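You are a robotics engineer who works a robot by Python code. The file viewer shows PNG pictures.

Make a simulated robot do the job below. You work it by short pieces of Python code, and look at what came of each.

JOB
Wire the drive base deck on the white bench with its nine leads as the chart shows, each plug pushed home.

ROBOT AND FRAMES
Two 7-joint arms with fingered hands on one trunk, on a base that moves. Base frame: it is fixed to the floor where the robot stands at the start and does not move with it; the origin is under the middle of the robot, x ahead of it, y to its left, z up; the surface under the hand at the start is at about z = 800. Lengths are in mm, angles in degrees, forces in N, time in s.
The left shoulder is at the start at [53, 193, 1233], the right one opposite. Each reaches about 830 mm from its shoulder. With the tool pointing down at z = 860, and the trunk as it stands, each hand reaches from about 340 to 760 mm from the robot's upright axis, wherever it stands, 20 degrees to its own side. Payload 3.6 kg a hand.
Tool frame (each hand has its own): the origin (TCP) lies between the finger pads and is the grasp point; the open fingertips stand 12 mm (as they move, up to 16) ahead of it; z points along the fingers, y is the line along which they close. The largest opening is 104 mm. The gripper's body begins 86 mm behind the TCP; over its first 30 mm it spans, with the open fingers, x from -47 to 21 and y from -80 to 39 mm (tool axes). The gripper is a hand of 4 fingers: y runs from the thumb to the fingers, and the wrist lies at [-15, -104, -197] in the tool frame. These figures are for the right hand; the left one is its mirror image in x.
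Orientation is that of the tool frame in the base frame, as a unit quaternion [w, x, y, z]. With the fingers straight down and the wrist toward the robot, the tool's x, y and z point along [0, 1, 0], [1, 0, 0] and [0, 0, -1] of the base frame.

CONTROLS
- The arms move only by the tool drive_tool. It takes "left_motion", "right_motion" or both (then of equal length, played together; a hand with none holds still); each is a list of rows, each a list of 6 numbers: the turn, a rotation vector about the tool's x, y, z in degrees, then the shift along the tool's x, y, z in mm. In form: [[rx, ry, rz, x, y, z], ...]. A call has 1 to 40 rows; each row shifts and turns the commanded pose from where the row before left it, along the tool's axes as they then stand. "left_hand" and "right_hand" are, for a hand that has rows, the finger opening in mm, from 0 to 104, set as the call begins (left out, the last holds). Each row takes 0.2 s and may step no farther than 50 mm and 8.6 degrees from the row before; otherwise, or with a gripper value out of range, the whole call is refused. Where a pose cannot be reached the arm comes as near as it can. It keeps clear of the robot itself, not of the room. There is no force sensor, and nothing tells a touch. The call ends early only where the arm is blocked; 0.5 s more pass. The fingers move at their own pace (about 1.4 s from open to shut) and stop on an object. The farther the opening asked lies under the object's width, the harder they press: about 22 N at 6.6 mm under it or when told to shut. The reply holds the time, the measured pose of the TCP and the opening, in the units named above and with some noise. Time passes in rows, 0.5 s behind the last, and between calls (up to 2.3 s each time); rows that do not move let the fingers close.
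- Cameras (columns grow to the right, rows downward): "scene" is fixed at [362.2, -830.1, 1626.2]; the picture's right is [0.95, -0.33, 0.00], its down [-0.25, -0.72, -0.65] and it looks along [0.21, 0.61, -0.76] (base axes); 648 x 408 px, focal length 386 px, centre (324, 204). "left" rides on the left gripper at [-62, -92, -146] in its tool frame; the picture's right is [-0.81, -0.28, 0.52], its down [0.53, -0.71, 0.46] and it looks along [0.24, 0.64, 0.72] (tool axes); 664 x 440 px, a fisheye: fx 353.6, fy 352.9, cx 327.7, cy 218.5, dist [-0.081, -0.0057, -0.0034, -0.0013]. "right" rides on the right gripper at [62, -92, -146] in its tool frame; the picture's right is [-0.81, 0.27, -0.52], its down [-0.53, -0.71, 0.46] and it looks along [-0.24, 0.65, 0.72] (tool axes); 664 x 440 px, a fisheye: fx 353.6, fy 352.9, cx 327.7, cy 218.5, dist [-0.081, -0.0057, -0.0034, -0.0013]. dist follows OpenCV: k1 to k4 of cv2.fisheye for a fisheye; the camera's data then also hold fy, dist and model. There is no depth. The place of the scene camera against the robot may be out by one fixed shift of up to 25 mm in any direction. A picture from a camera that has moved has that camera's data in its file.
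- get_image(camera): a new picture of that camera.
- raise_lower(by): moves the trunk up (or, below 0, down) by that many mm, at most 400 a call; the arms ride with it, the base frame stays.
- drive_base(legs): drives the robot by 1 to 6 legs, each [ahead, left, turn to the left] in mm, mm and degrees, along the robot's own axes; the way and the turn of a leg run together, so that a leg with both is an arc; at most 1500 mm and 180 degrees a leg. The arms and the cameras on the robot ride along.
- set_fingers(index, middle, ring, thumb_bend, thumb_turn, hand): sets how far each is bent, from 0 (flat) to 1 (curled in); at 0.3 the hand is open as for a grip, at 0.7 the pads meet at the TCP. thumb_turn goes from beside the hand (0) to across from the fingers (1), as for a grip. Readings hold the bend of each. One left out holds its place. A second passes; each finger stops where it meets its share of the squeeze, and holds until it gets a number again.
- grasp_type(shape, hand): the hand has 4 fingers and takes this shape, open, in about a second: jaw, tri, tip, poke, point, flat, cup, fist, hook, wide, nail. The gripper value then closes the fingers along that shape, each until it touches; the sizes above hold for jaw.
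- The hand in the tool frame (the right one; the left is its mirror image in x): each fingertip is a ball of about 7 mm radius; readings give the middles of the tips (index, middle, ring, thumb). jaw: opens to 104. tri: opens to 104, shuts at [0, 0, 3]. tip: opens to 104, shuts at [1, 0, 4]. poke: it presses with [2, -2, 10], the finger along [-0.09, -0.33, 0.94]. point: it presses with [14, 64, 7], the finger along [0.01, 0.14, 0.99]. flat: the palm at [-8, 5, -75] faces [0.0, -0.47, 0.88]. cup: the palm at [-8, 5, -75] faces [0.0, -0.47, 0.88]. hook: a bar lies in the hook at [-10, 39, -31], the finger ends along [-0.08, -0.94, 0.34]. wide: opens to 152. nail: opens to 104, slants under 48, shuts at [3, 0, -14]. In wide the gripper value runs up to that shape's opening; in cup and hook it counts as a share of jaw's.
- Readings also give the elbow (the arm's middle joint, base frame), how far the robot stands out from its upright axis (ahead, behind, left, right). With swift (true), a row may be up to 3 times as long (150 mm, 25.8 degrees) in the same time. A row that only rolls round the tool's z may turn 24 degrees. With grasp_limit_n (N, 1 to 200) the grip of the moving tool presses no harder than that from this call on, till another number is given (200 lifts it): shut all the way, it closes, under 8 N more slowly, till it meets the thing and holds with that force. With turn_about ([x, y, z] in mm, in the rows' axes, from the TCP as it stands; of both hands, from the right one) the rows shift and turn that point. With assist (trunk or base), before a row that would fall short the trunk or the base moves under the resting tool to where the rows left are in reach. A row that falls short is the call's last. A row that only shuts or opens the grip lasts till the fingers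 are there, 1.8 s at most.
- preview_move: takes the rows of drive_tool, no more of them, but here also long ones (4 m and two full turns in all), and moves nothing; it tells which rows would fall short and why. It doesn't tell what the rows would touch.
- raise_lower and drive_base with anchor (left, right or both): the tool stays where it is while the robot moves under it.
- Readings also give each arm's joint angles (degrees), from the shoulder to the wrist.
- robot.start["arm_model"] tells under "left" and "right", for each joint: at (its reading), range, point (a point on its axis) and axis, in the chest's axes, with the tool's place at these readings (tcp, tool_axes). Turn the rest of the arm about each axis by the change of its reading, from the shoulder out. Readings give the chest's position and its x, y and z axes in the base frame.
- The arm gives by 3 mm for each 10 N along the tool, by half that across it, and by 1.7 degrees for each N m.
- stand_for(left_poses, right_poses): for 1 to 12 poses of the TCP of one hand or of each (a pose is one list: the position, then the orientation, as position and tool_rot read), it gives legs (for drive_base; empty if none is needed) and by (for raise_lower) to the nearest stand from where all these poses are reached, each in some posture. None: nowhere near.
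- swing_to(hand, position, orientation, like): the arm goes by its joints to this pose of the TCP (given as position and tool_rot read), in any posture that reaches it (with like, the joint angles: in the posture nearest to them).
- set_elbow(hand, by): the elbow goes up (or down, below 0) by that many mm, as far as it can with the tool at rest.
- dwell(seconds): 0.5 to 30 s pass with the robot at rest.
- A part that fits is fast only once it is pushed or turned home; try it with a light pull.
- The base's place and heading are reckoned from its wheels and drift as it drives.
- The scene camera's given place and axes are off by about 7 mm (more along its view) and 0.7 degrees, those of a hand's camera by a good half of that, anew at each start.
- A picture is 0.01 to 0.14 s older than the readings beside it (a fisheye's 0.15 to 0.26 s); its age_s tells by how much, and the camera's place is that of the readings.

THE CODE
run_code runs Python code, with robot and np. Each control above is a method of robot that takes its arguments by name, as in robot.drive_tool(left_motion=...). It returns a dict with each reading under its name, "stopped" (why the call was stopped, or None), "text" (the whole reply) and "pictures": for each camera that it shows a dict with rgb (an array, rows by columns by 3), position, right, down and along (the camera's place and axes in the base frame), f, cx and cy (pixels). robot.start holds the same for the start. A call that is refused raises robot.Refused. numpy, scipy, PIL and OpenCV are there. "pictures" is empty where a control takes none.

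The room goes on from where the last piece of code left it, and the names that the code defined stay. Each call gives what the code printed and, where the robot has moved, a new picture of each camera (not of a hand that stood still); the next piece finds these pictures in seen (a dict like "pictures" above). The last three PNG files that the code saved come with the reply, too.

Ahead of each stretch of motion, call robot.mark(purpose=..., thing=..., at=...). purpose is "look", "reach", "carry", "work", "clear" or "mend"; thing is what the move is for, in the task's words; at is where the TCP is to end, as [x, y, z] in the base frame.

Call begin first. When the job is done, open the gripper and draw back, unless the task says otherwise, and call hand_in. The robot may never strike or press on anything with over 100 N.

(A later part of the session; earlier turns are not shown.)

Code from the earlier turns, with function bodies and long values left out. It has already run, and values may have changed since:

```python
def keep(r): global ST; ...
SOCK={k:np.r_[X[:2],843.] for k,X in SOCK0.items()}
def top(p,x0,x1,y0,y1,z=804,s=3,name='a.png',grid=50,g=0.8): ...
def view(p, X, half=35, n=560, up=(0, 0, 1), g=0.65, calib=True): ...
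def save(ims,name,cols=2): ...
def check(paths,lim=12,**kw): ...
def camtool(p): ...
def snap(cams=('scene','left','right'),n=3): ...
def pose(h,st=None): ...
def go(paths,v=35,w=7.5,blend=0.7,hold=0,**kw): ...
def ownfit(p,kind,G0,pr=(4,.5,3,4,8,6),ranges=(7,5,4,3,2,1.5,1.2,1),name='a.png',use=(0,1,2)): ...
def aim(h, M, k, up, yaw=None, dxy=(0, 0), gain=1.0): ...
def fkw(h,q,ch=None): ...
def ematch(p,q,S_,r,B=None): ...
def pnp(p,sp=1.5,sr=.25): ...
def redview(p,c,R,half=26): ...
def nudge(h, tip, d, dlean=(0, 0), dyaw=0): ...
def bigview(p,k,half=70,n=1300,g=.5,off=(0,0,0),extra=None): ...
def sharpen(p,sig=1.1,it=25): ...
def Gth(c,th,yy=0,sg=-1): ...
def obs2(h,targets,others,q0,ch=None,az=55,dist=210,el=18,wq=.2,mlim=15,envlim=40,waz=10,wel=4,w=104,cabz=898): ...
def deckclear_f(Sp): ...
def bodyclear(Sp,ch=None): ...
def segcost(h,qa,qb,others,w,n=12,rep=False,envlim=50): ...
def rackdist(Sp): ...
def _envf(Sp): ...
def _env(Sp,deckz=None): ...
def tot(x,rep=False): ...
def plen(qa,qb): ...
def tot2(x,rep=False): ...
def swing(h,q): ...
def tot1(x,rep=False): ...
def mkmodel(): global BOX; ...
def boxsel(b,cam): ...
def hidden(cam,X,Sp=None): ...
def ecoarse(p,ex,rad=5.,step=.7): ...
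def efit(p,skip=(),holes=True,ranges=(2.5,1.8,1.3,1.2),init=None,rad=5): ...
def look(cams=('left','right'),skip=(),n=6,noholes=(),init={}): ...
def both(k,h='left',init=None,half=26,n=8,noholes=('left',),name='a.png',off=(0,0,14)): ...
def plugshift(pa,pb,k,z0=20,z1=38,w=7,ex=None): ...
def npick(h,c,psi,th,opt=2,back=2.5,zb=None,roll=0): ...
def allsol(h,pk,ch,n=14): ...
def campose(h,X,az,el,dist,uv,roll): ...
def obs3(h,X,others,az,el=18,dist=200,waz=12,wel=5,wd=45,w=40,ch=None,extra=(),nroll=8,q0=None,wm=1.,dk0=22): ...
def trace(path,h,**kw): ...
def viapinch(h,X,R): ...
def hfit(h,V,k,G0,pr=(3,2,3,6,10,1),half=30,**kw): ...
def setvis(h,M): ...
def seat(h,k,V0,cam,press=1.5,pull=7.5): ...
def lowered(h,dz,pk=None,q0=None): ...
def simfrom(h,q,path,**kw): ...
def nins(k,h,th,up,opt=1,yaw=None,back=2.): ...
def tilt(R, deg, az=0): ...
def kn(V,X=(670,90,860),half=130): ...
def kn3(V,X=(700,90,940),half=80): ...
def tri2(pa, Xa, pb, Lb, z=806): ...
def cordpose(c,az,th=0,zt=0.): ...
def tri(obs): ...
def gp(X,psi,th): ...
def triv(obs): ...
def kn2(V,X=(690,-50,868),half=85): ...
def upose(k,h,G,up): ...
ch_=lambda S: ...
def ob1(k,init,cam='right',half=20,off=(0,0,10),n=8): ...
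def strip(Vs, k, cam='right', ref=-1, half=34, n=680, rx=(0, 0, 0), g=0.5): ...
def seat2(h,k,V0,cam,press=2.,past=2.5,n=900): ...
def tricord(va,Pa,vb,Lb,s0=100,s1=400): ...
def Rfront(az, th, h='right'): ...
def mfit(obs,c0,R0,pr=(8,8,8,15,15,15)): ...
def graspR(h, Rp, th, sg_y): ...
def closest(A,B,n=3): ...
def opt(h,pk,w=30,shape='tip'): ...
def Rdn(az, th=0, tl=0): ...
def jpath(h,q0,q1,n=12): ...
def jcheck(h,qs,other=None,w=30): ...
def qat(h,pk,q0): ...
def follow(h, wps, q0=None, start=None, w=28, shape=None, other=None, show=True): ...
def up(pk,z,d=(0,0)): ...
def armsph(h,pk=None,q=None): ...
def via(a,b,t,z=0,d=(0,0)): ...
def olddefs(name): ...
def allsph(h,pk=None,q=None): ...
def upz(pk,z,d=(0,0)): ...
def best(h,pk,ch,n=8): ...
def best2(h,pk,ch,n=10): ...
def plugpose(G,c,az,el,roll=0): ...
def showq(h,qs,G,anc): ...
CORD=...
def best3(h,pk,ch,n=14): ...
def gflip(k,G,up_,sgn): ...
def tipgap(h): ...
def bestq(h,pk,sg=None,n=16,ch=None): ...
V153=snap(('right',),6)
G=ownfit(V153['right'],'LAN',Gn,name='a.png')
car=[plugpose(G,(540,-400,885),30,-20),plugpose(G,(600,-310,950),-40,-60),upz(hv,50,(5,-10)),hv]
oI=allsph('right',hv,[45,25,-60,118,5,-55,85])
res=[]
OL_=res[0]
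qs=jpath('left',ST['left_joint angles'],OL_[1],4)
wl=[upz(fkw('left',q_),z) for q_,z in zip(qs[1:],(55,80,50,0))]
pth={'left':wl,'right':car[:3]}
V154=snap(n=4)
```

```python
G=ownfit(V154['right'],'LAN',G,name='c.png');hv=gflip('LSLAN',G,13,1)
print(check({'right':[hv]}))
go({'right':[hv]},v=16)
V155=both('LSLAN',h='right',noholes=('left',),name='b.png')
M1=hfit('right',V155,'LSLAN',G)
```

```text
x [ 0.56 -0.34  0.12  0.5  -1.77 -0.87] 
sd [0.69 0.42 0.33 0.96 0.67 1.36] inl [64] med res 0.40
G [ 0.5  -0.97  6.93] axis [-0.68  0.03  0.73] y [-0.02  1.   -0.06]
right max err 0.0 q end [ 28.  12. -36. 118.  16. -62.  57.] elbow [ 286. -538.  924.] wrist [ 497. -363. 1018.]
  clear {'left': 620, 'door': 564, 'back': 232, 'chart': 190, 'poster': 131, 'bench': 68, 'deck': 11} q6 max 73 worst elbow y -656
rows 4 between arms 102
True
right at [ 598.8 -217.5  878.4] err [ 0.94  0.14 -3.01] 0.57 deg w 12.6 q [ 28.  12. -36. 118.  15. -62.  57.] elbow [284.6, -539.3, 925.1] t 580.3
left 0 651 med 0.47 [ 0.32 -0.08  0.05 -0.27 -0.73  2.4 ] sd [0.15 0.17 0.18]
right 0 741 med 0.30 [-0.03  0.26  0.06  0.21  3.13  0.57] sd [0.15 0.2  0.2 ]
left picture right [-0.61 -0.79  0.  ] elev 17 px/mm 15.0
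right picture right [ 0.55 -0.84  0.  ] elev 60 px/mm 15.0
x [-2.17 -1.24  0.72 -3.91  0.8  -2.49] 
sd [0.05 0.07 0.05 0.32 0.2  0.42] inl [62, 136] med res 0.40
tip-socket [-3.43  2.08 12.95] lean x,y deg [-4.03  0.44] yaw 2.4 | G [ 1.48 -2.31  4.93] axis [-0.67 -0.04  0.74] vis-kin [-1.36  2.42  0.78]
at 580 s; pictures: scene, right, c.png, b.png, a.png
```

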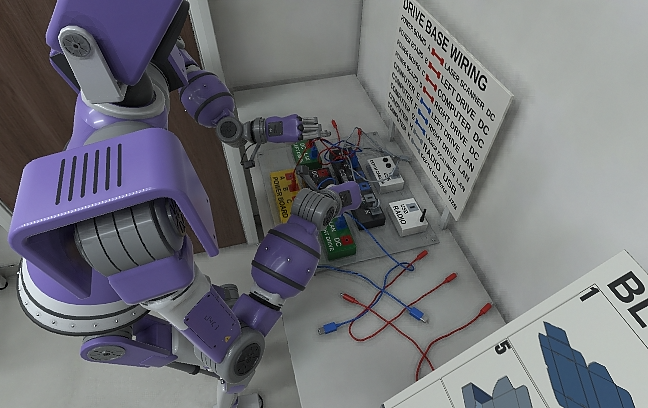

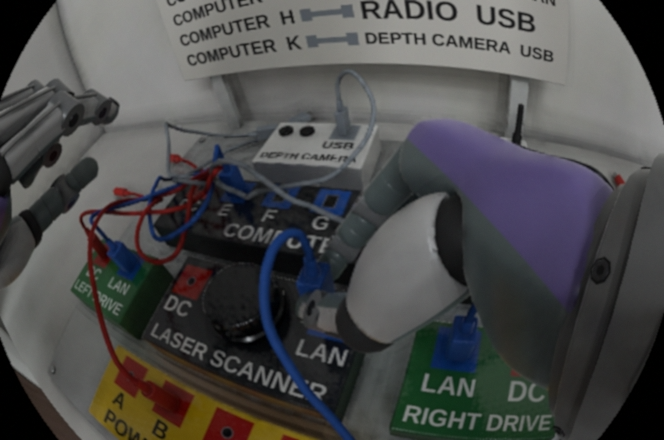

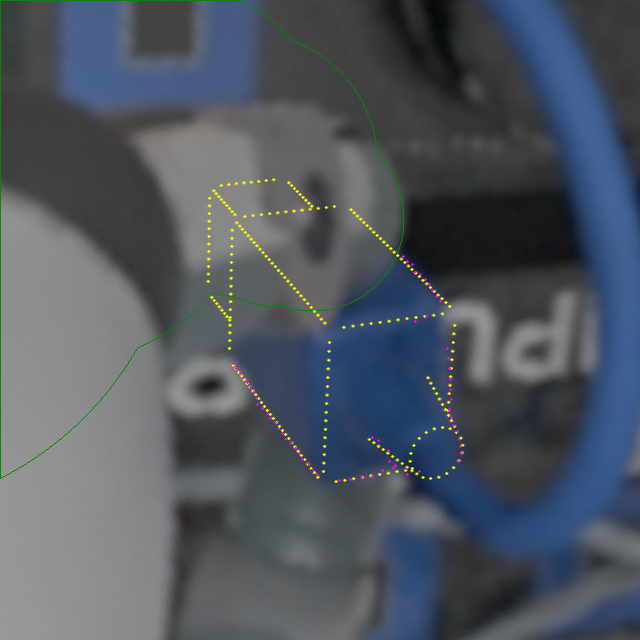

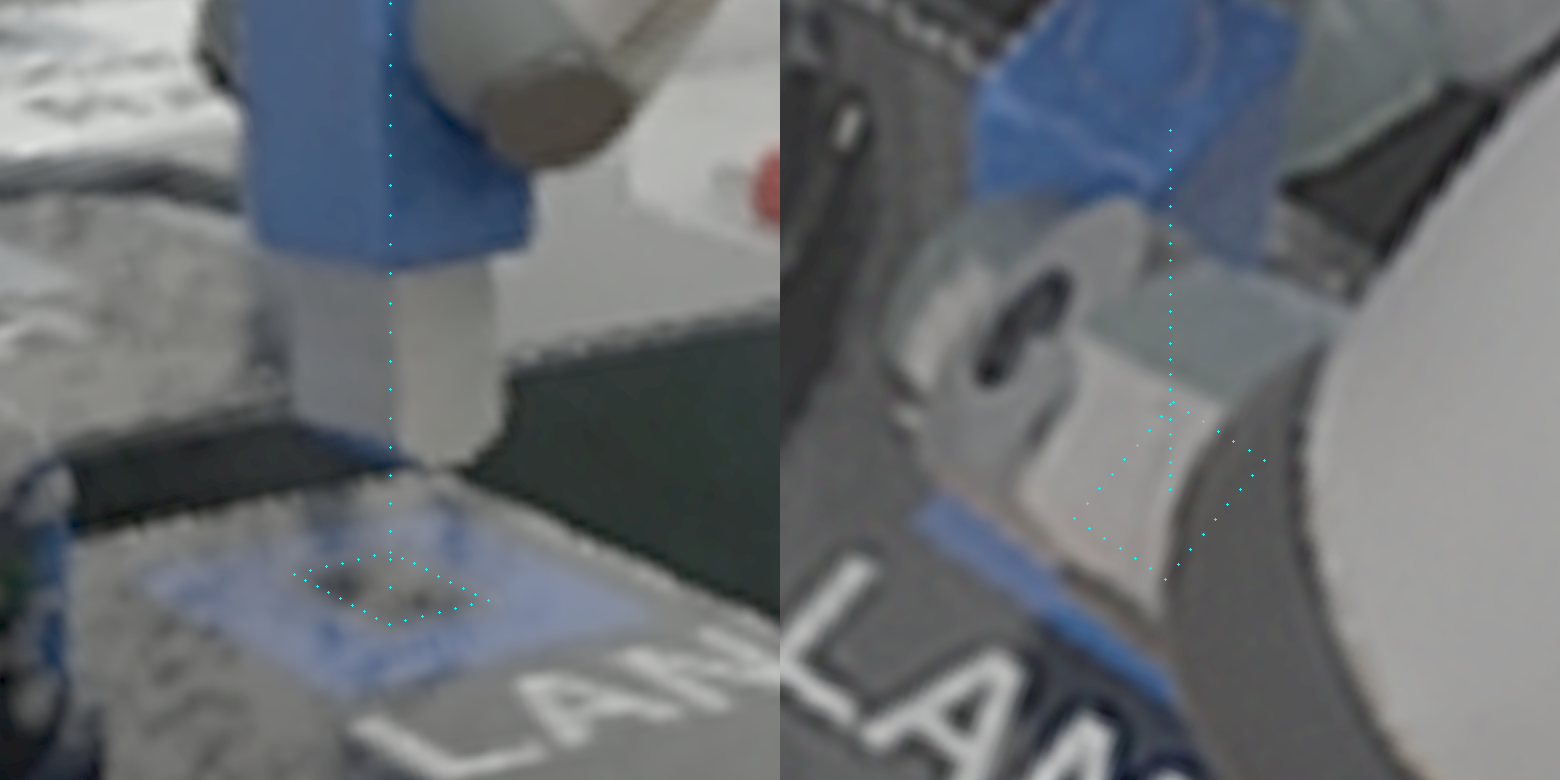

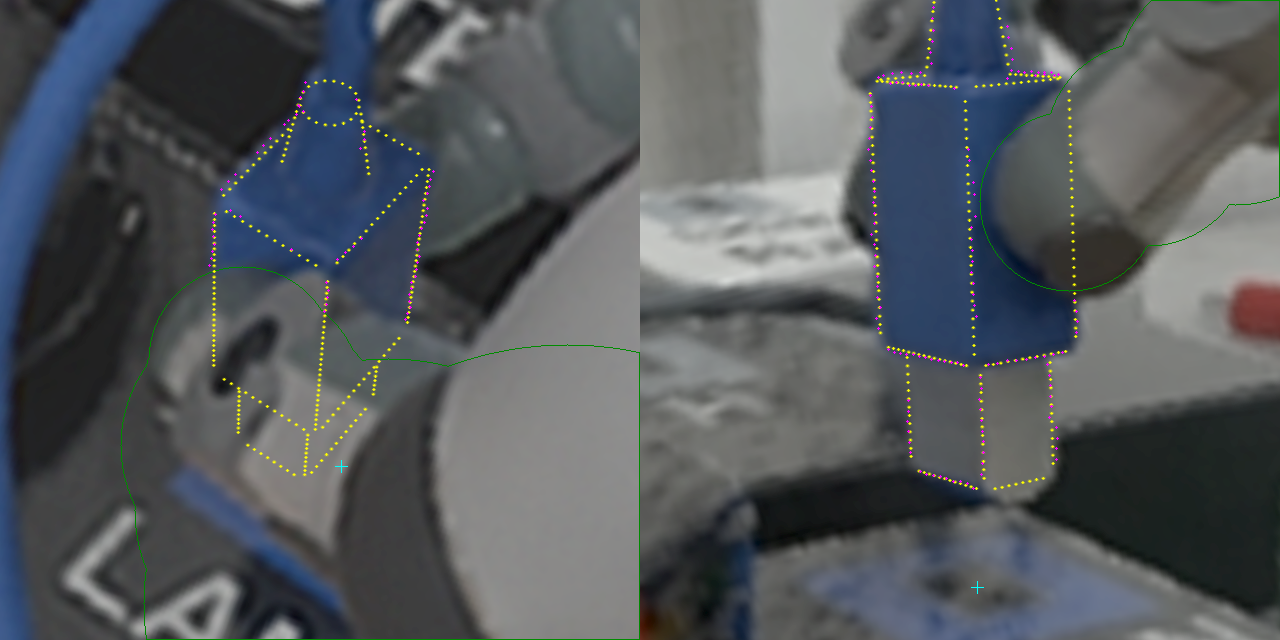

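```python
T=aim('right',M1,'LSLAN',3);go({'right':[T]},v=6,w=3)
V156=both('LSLAN',h='right',init=V155,noholes=('left','right'),name='b.png',half=20,off=(0,0,8))
M2=hfit('right',V156,'LSLAN',M1['G'])
```

```text
right at [ 599.2 -219.1  871.1] err [ 0.43 -2.06  1.62] 0.28 deg w 11.9 q [ 25.  12. -36. 118.   9. -57.  57.] elbow [268.4, -533.7, 919.1] t 581.6
left 0 631 med 0.48 [ 0.35 -0.11  0.05 -0.25 -0.89  2.33] sd [0.14 0.19 0.17]
right 0 728 med 0.35 [-0.08  0.21  0.01 -0.04  2.44  0.02] sd [0.16 0.19 0.2 ]
left picture right [-0.61 -0.79  0.  ] elev 18 px/mm 19.5
right picture right [ 0.49 -0.87  0.  ] elev 57 px/mm 19.5
x [ 0.52  0.11  0.06  5.98  3.39 -1.84] 
sd [0.06 0.08 0.05 0.33 0.27 0.65] inl [54, 118] med res 0.45
tip-socket [2.19 1.41 4.02] lean x,y deg [5.85 3.29] yaw 2.0 | G [ 1.09 -2.22  5.28] axis [-0.62  0.07  0.78] vis-kin [-0.82  2.12 -0.28]
at 582 s; pictures: scene, right, b.png, a.png
```

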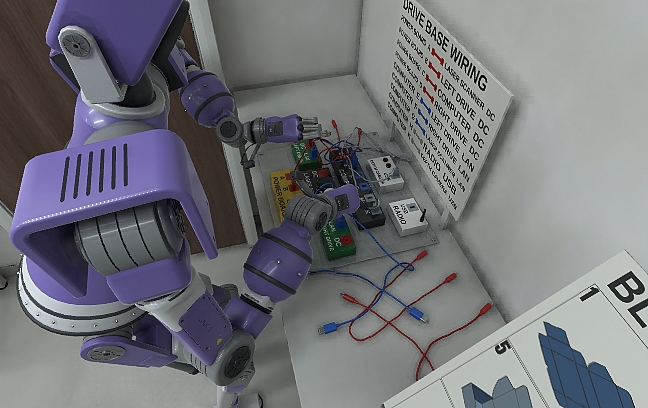

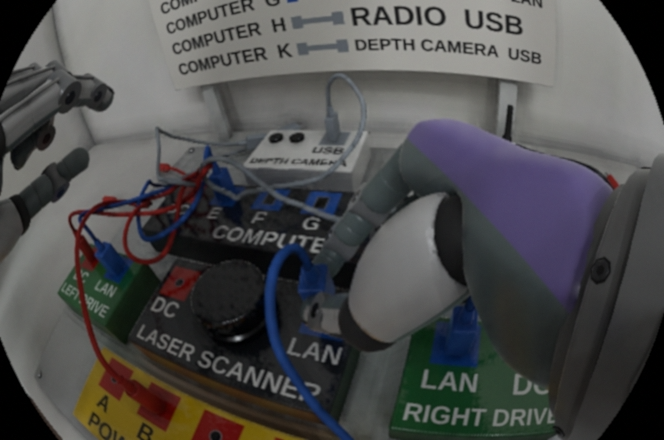

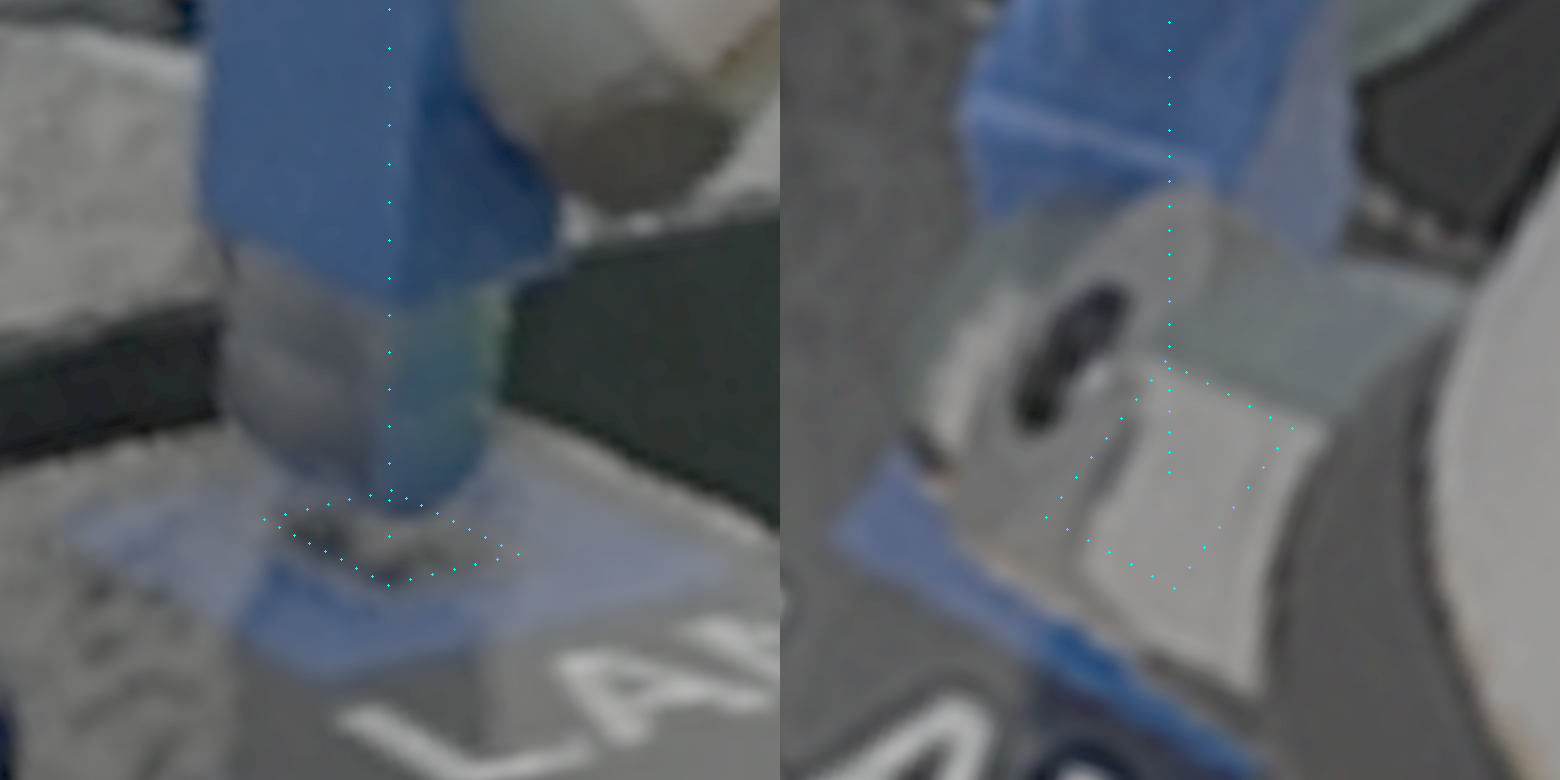

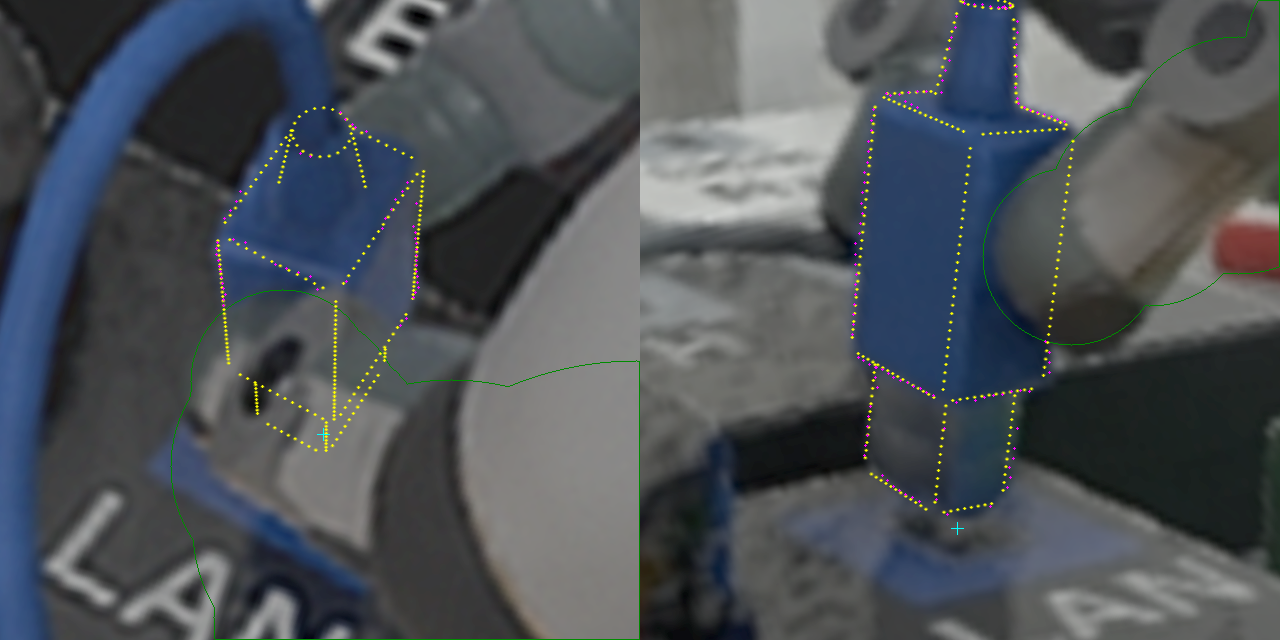

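```python
for V in (V153,V154,V155,V156): f=V['right']['st']['right_fingertips'];print(f[0],f[3],V['right']['st']['right_gripper_width'])
ims=[]
for V in (V154,V155,V156):
    p=V['right'];P_,R_=camtool(p);ims.append(view(p,P_+R_@[0,0,5],35,520,up=-R_[:,1],calib=False)['rgb'])
save(ims,'a.png',3)
V=snap(('left','scene'),4);save([view(V['left'],SOCK['LSLAN']+[-30,-30,40],110,800)['rgb'],view(V['scene'],SOCK['LSLAN']+[-60,-80,20],170,800)['rgb']],'b.png')
```

```text
[1.6, 12.2, 4.3] [1.0, -13.4, 2.2] 12.4
[1.6, 12.2, 4.3] [0.2, -12.9, 2.2] 12.4
[1.6, 12.2, 4.3] [2.3, -13.1, 2.2] 12.6
[4.1, 12.0, 4.1] [-1.0, -12.5, 2.1] 11.9
at 582 s; pictures: a.png, b.png
```

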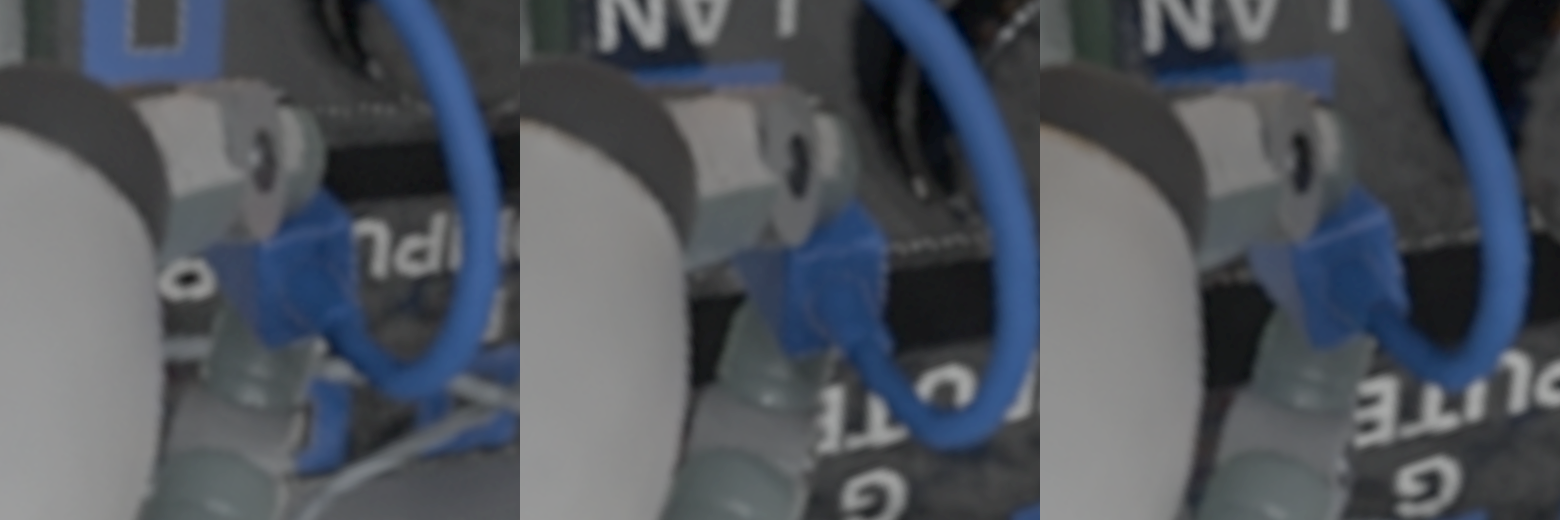

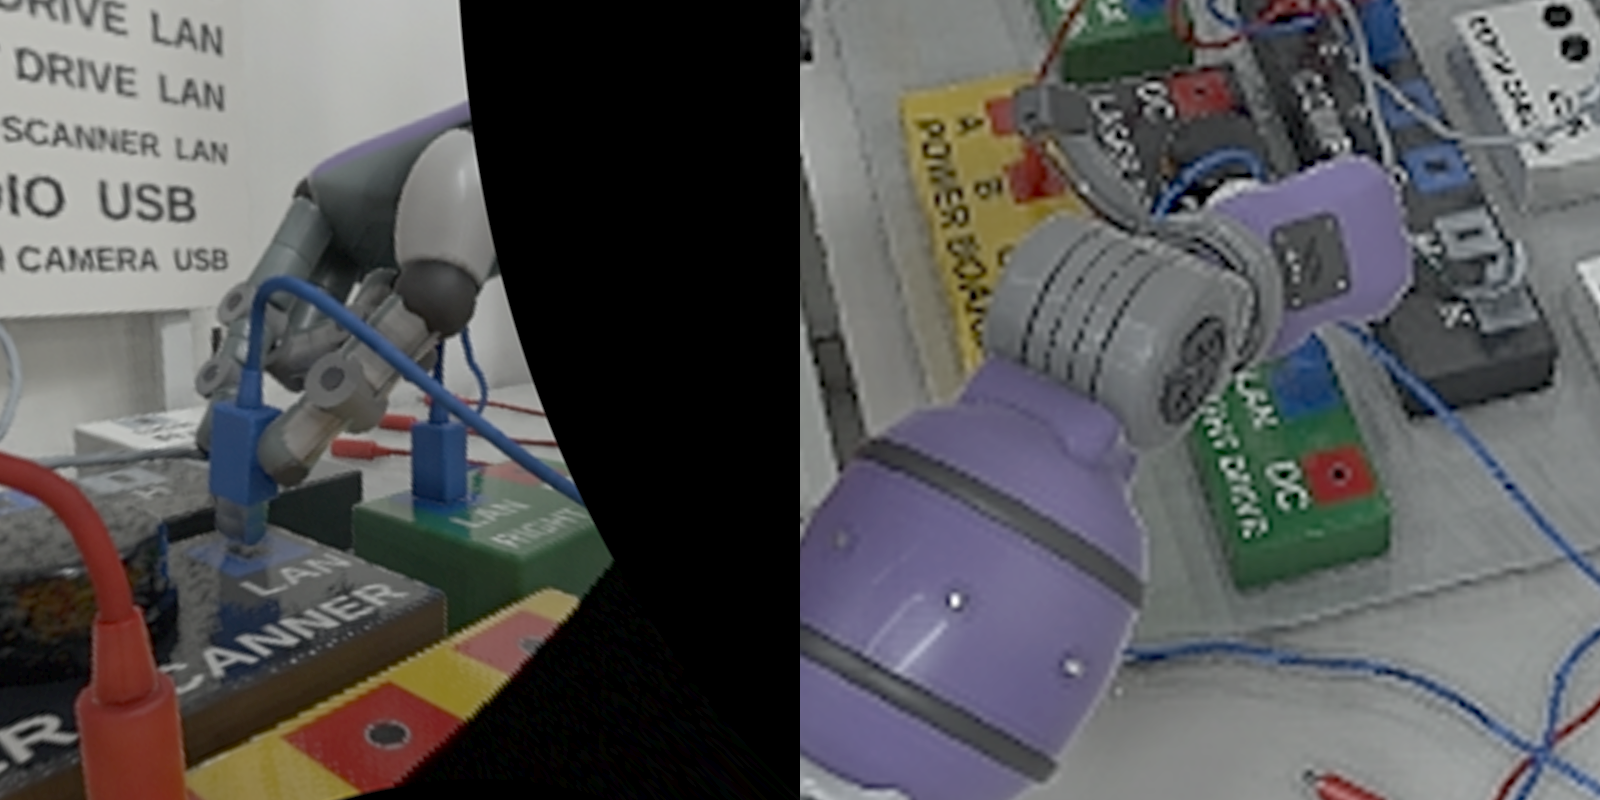

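```python
T=aim('right',M2,'LSLAN',1.5,gain=.75);go({'right':[T]},v=4,w=3,grasp_limit_n=15,right_hand=0)
V157=both('LSLAN',h='right',init=V156,noholes=('left','right'),name='b.png',half=20,off=(0,0,8),n=6)
M3=hfit('right',V157,'LSLAN',M2['G']);f=ST['right_fingertips'];print(f[0],f[3])
```

```text
right at [ 598.9 -219.   868.7] err [ 0.71 -1.75  0.21] 0.58 deg w 12.4 q [ 28.  12. -39. 117.   8. -63.  63.] elbow [289.1, -532.3, 923.0] t 582.9
left 0 633 med 0.49 [ 0.42 -0.17  0.12 -0.18 -0.99  2.14] sd [0.14 0.2  0.16]
right 0 829 med 0.39 [-0.04  0.14 -0.11 -0.23  1.94 -0.46] sd [0.16 0.18 0.19]
left picture right [-0.61 -0.8   0.  ] elev 18 px/mm 19.5
right picture right [ 0.46 -0.89  0.  ] elev 61 px/mm 19.5
x [ -2.74   0.46  -1.73 -12.79  -0.94   1.46] 
sd [0.07 0.11 0.08 0.45 0.31 0.65] inl [32, 90] med res 0.27
tip-socket [-4.32  1.23  4.32] lean x,y deg [-10.82   0.53] yaw -0.9 | G [ 4.18 -1.99  4.21] axis [-0.64 -0.15  0.76] vis-kin [-0.27  1.42 -0.59]
[0.8, 10.8, 3.1] [7.3, -13.6, 3.2]
at 583 s; pictures: scene, right, b.png, a.png
```

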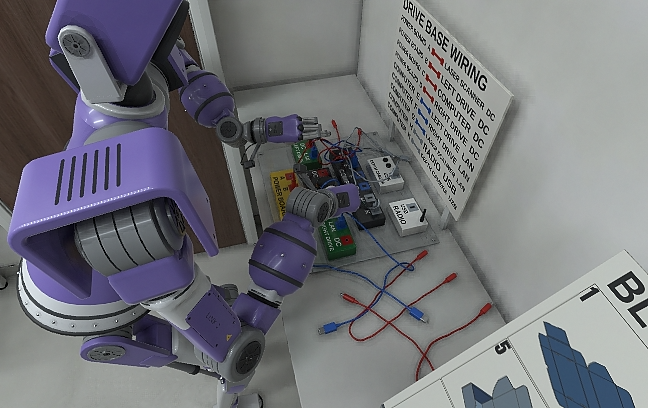

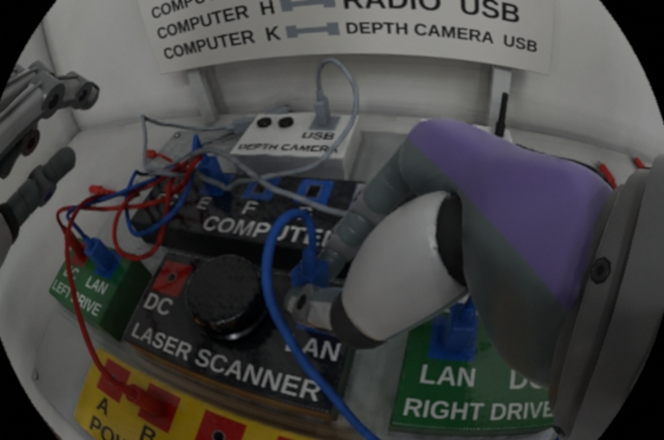

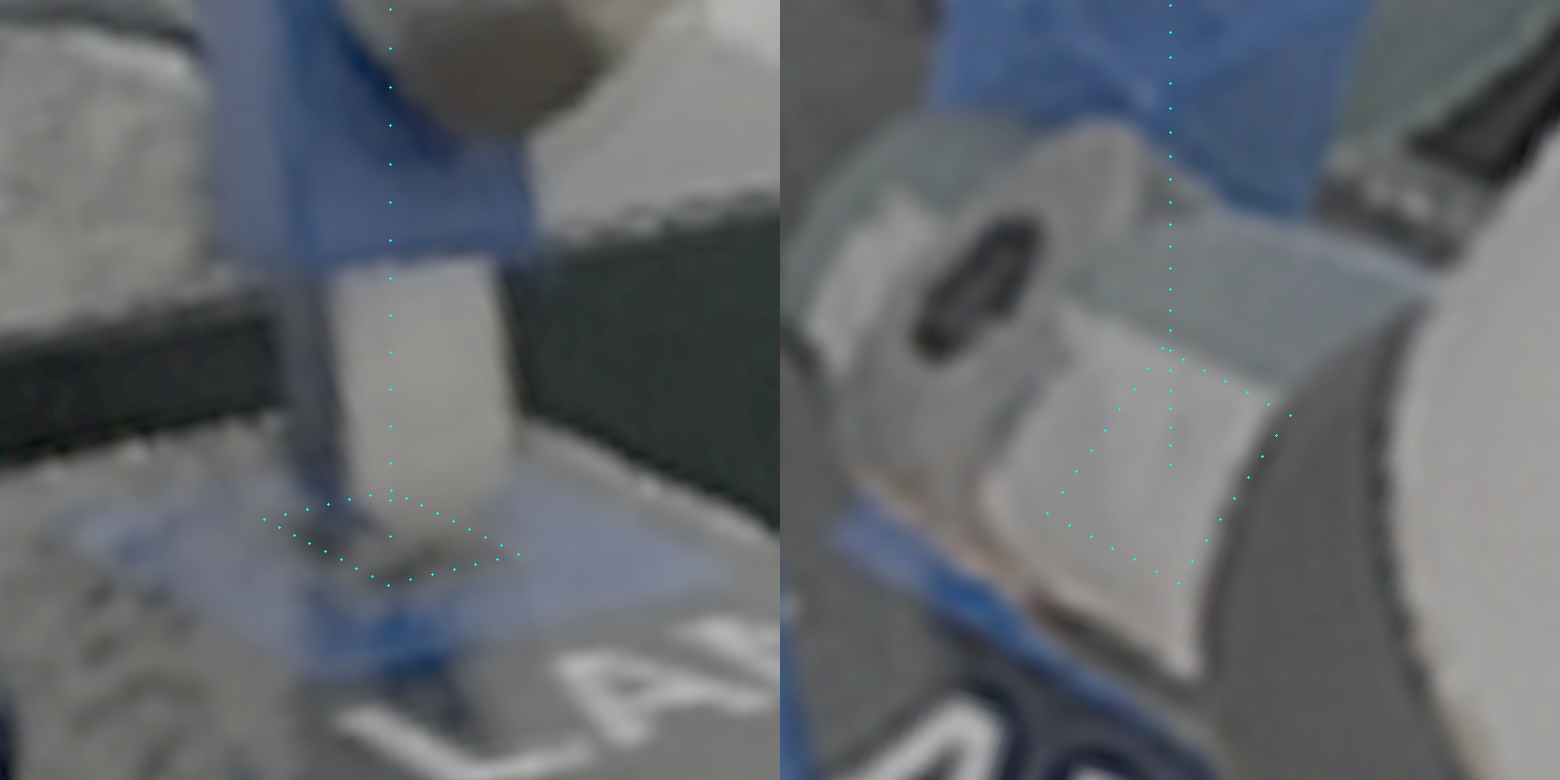

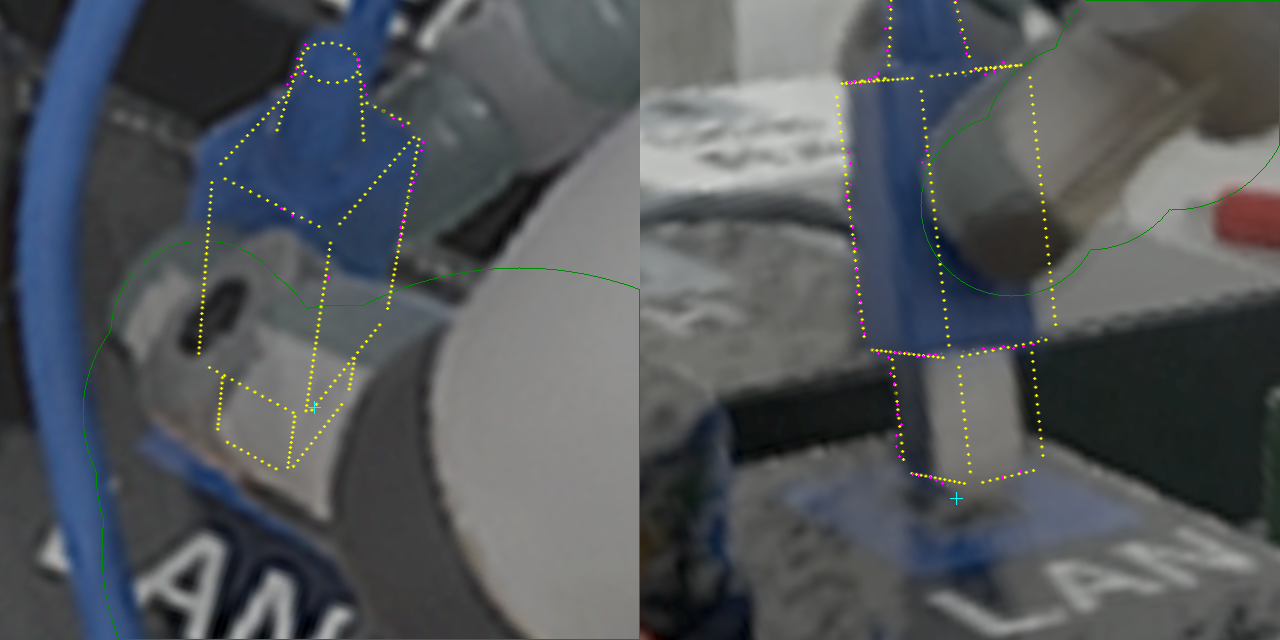

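```python
ims=[]
for i in range(4):
    keep(robot.dwell(seconds=0.5));f=ST['right_fingertips'];print(ST['t'],f[0],f[3],ST['right_bend'],ST['right_gripper_width'],ST['right_position'])
    V=snap(('left',),2);ims.append(view(V['left'],SOCK['LSLAN']+[0,0,22],36,480)['rgb'])
save(ims,'a.png',4)
```

```text
583.9 [1.0, 12.4, 3.6] [5.7, -13.5, 2.4] [0.66, 1.0, 1.0, 0.65, 0.99] 13.4 [599.1, -218.9, 868.9]
584.6 [1.0, 12.4, 3.6] [2.0, -13.1, 1.5] [0.66, 1.0, 1.0, 0.65, 1.0] 13.5 [599.1, -219.0, 868.8]
585.1 [1.0, 12.4, 3.6] [2.0, -13.1, 1.5] [0.66, 1.0, 1.0, 0.65, 1.0] 13.5 [599.1, -219.0, 868.8]
585.6 [2.5, 11.6, 3.8] [-2.6, -13.1, 2.1] [0.67, 1.0, 1.0, 0.65, 1.0] 12.1 [599.1, -219.0, 868.8]
at 586 s; pictures: scene, a.png
```

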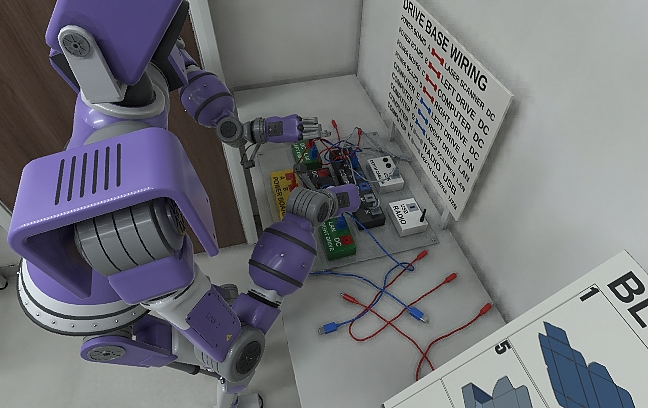

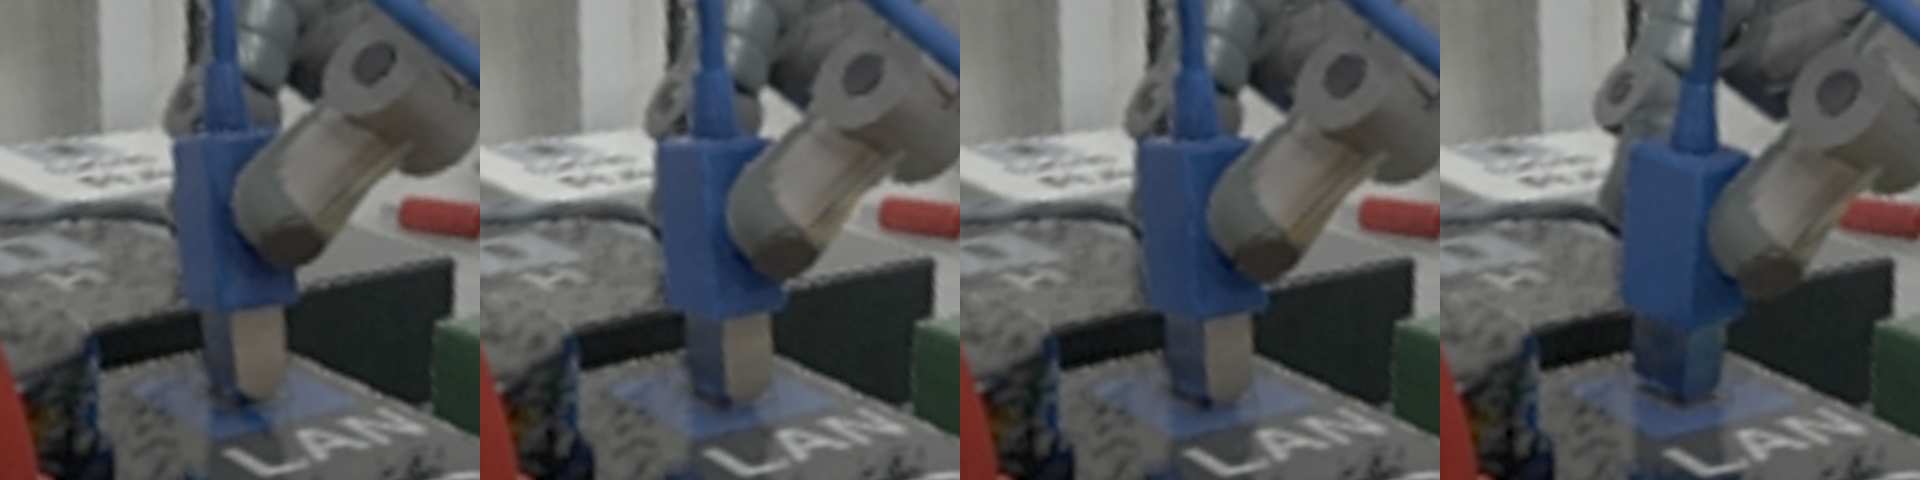

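```python
P_,R_=pose('right');go({'right':[(P_+[0,0,2.5],R_)]},v=3,grasp_limit_n=200,right_hand=9.5)
ims=[]
for i in range(4):
    keep(robot.dwell(seconds=0.5));f=ST['right_fingertips'];print(ST['t'],f[0],f[3],ST['right_bend'],ST['right_gripper_width'],ST['right_position'])
    V=snap(('left',),2);ims.append(view(V['left'],SOCK['LSLAN']+[0,0,22],36,480)['rgb'])
save(ims,'a.png',4)
```

```text
right at [ 599.8 -218.9  871.2] err [ 1.61 -1.65  0.21] 0.66 deg w 13.3 q [ 28.  12. -39. 118.   8. -64.  63.] elbow [289.1, -532.3, 923.0] t 586.8
587.3 [1.3, 12.4, 3.9] [0.6, -14.3, 2.8] [0.66, 1.0, 1.0, 0.65, 1.0] 13.3 [599.8, -218.9, 871.1]
587.8 [1.3, 12.4, 3.9] [0.6, -14.3, 2.8] [0.66, 1.0, 1.0, 0.65, 1.0] 13.3 [599.8, -218.9, 871.1]
588.4 [1.3, 12.4, 3.9] [0.6, -14.3, 2.8] [0.66, 1.0, 1.0, 0.65, 1.0] 13.3 [599.8, -219.0, 871.1]
588.9 [1.3, 12.4, 3.9] [0.6, -14.3, 2.8] [0.66, 1.0, 1.0, 0.65, 1.0] 13.3 [599.8, -218.9, 871.1]
at 589 s; pictures: scene, a.png
```

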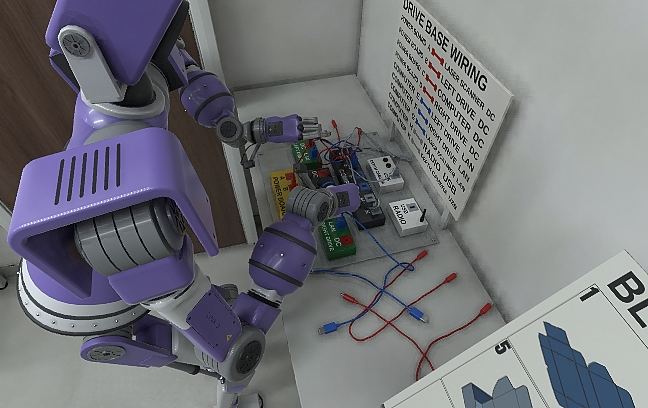

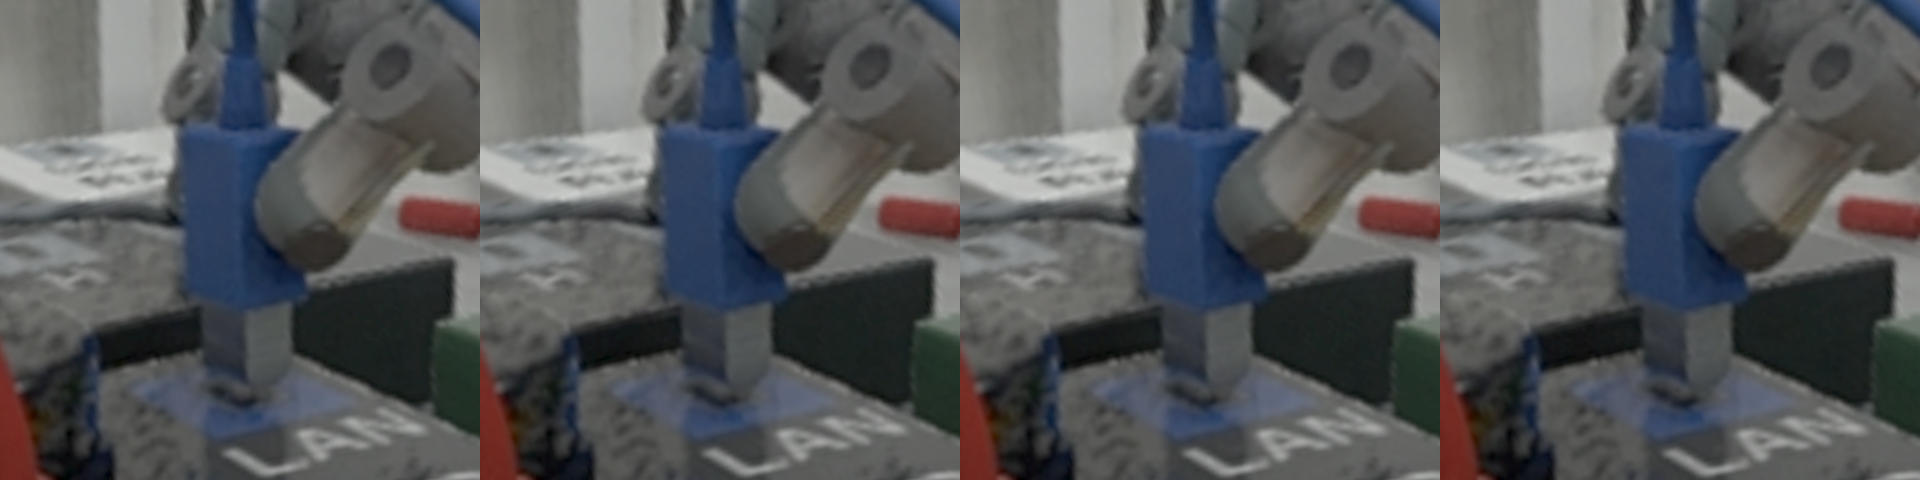

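```python
V158=both('LSLAN',h='right',init=V157,noholes=('left','right'),name='b.png',half=20,off=(0,0,8),n=6)
M3=hfit('right',V158,'LSLAN',M1['G'],pr=(3,2,3,6,10,6))
if abs(M3['tip'][:2]-SOCK['LSLAN'][:2]).max()<4:
    T=aim('right',M3,'LSLAN',1.8);go({'right':[T]},v=4,w=3)
    V159=both('LSLAN',h='right',init=V158,noholes=('left','right'),name='b.png',half=20,off=(0,0,8),n=6)
    M4=hfit('right',V159,'LSLAN',M3['G'],pr=(3,2,3,6,10,6));f=ST['right_fingertips'];print(f[0],f[3])
```

```text
left 0 628 med 0.51 [ 0.38 -0.17  0.09 -0.1  -1.01  2.14] sd [0.14 0.19 0.17]
right 0 823 med 0.40 [ 0.    0.13 -0.08  0.02  1.68 -0.59] sd [0.16 0.2  0.19]
left picture right [-0.61 -0.79  0.  ] elev 18 px/mm 19.5
right picture right [ 0.46 -0.89  0.  ] elev 61 px/mm 19.5
x [ 0.22 -0.13 -0.1   3.87  1.96 -3.49] 
sd [0.06 0.09 0.05 0.36 0.23 0.47] inl [60, 132] med res 0.38
tip-socket [-0.57 -0.74  3.65] lean x,y deg [-0.29 -0.47] yaw 1.9 | G [ 1.41 -2.45  5.16] axis [-0.64  0.03  0.76] vis-kin [-1.26  1.27 -0.74]
right at [ 599.6 -218.3  868.8] err [ 0.78 -1.11  0.32] 0.38 deg w 13.3 q [ 29.  14. -41. 118.   6. -62.  68.] elbow [289.1, -540.7, 928.4] t 589.8
left 0 622 med 0.48 [ 0.35 -0.18  0.13 -0.25 -1.3   2.35] sd [0.14 0.19 0.17]
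right 0 848 med 0.37 [-0.23  0.2   0.27 -0.03  2.81  0.36] sd [0.14 0.2  0.19]
left picture right [-0.61 -0.8   0.  ] elev 18 px/mm 19.5
right picture right [ 0.44 -0.9   0.  ] elev 60 px/mm 19.5
x [-0.06  0.15 -0.06  0.25  0.06  0.13] 
sd [0.06 0.08 0.05 0.39 0.25 0.47] inl [62, 135] med res 0.42
tip-socket [0.32 0.47 2.33] lean x,y deg [0.21 0.17] yaw 0.2 | G [ 1.5  -2.3   5.15] axis [-0.64  0.03  0.76] vis-kin [-0.68  1.46  0.14]
[1.3, 12.4, 3.9] [0.6, -14.3, 2.8]
at 590 s; pictures: scene, b.png, a.png
```

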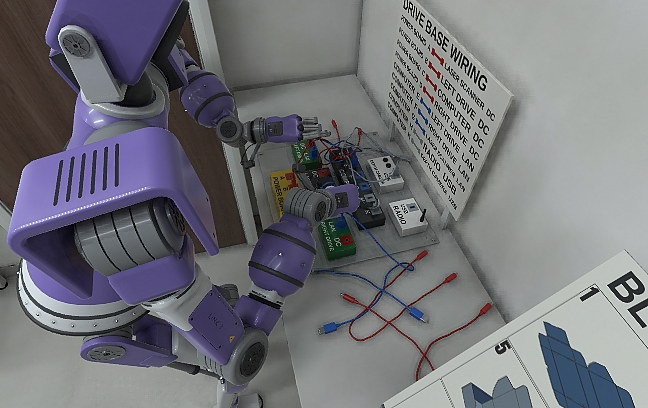

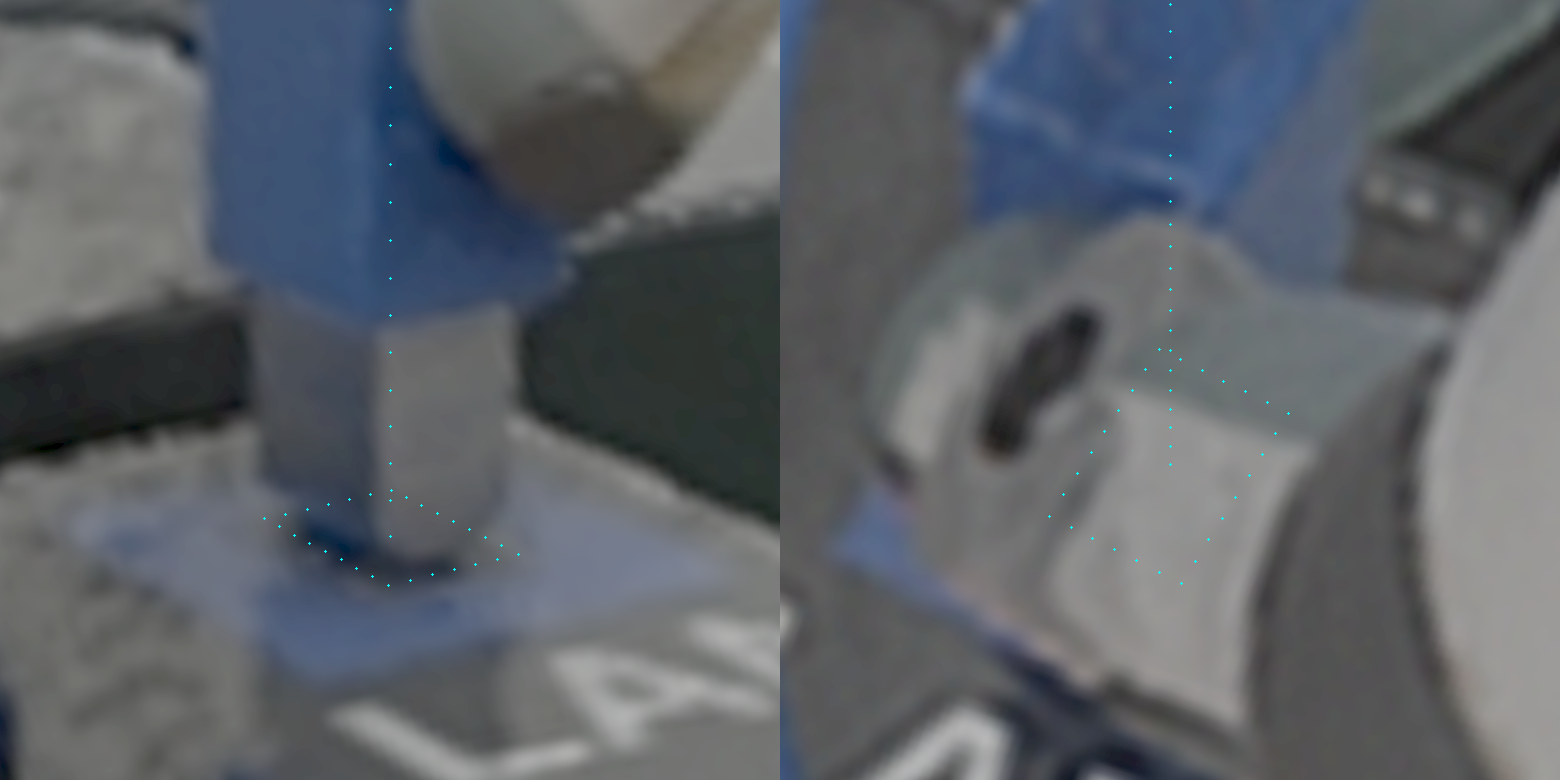

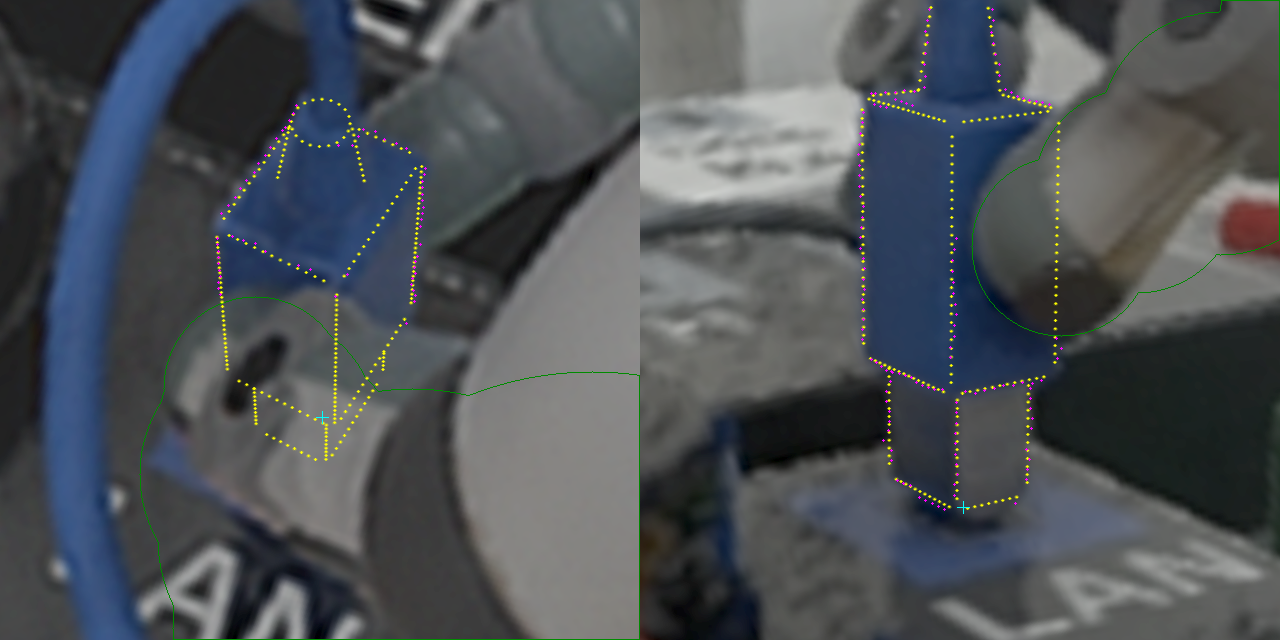

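```python
robot.mark(purpose='work',thing='push blue plug home in LASER SCANNER LAN',at=[599,-218,853])
setvis('right',M4);T=nudge('right',M4['tip'],[-0.2,-0.4,-7.5]);z0=ST['right_position'][2]
go({'right':[T]},v=2.5)
Va=snap(('left',),5);dz=z0-ST['right_position'][2];print('went down',dz)
if dz>5.8:
    P_,R_=pose('right');go({'right':[(P_+[0,0,-12.5],R_)]},v=3,right_hand=6)
Vb=snap(('left',),5);save(strip([V159,Va,Vb],'LSLAN','left',ref=0,n=900),'a.png',3);f=ST['right_fingertips'];print(f[0],f[3])
```

```text
right at [ 598.9 -217.4  863.4] err [ 0.18 -0.16  1.96] 0.36 deg w 13.3 q [ 29.  14. -41. 117.   6. -61.  68.] elbow [287.1, -543.6, 927.9] t 591.1
went down 5.399999999999977
0 0 1.0 | 0 -5 0.95 | 0 -5 0.95 | [1.3, 12.4, 3.9] [1.3, -13.4, 1.8]
at 591 s; pictures: scene, right, a.png
```

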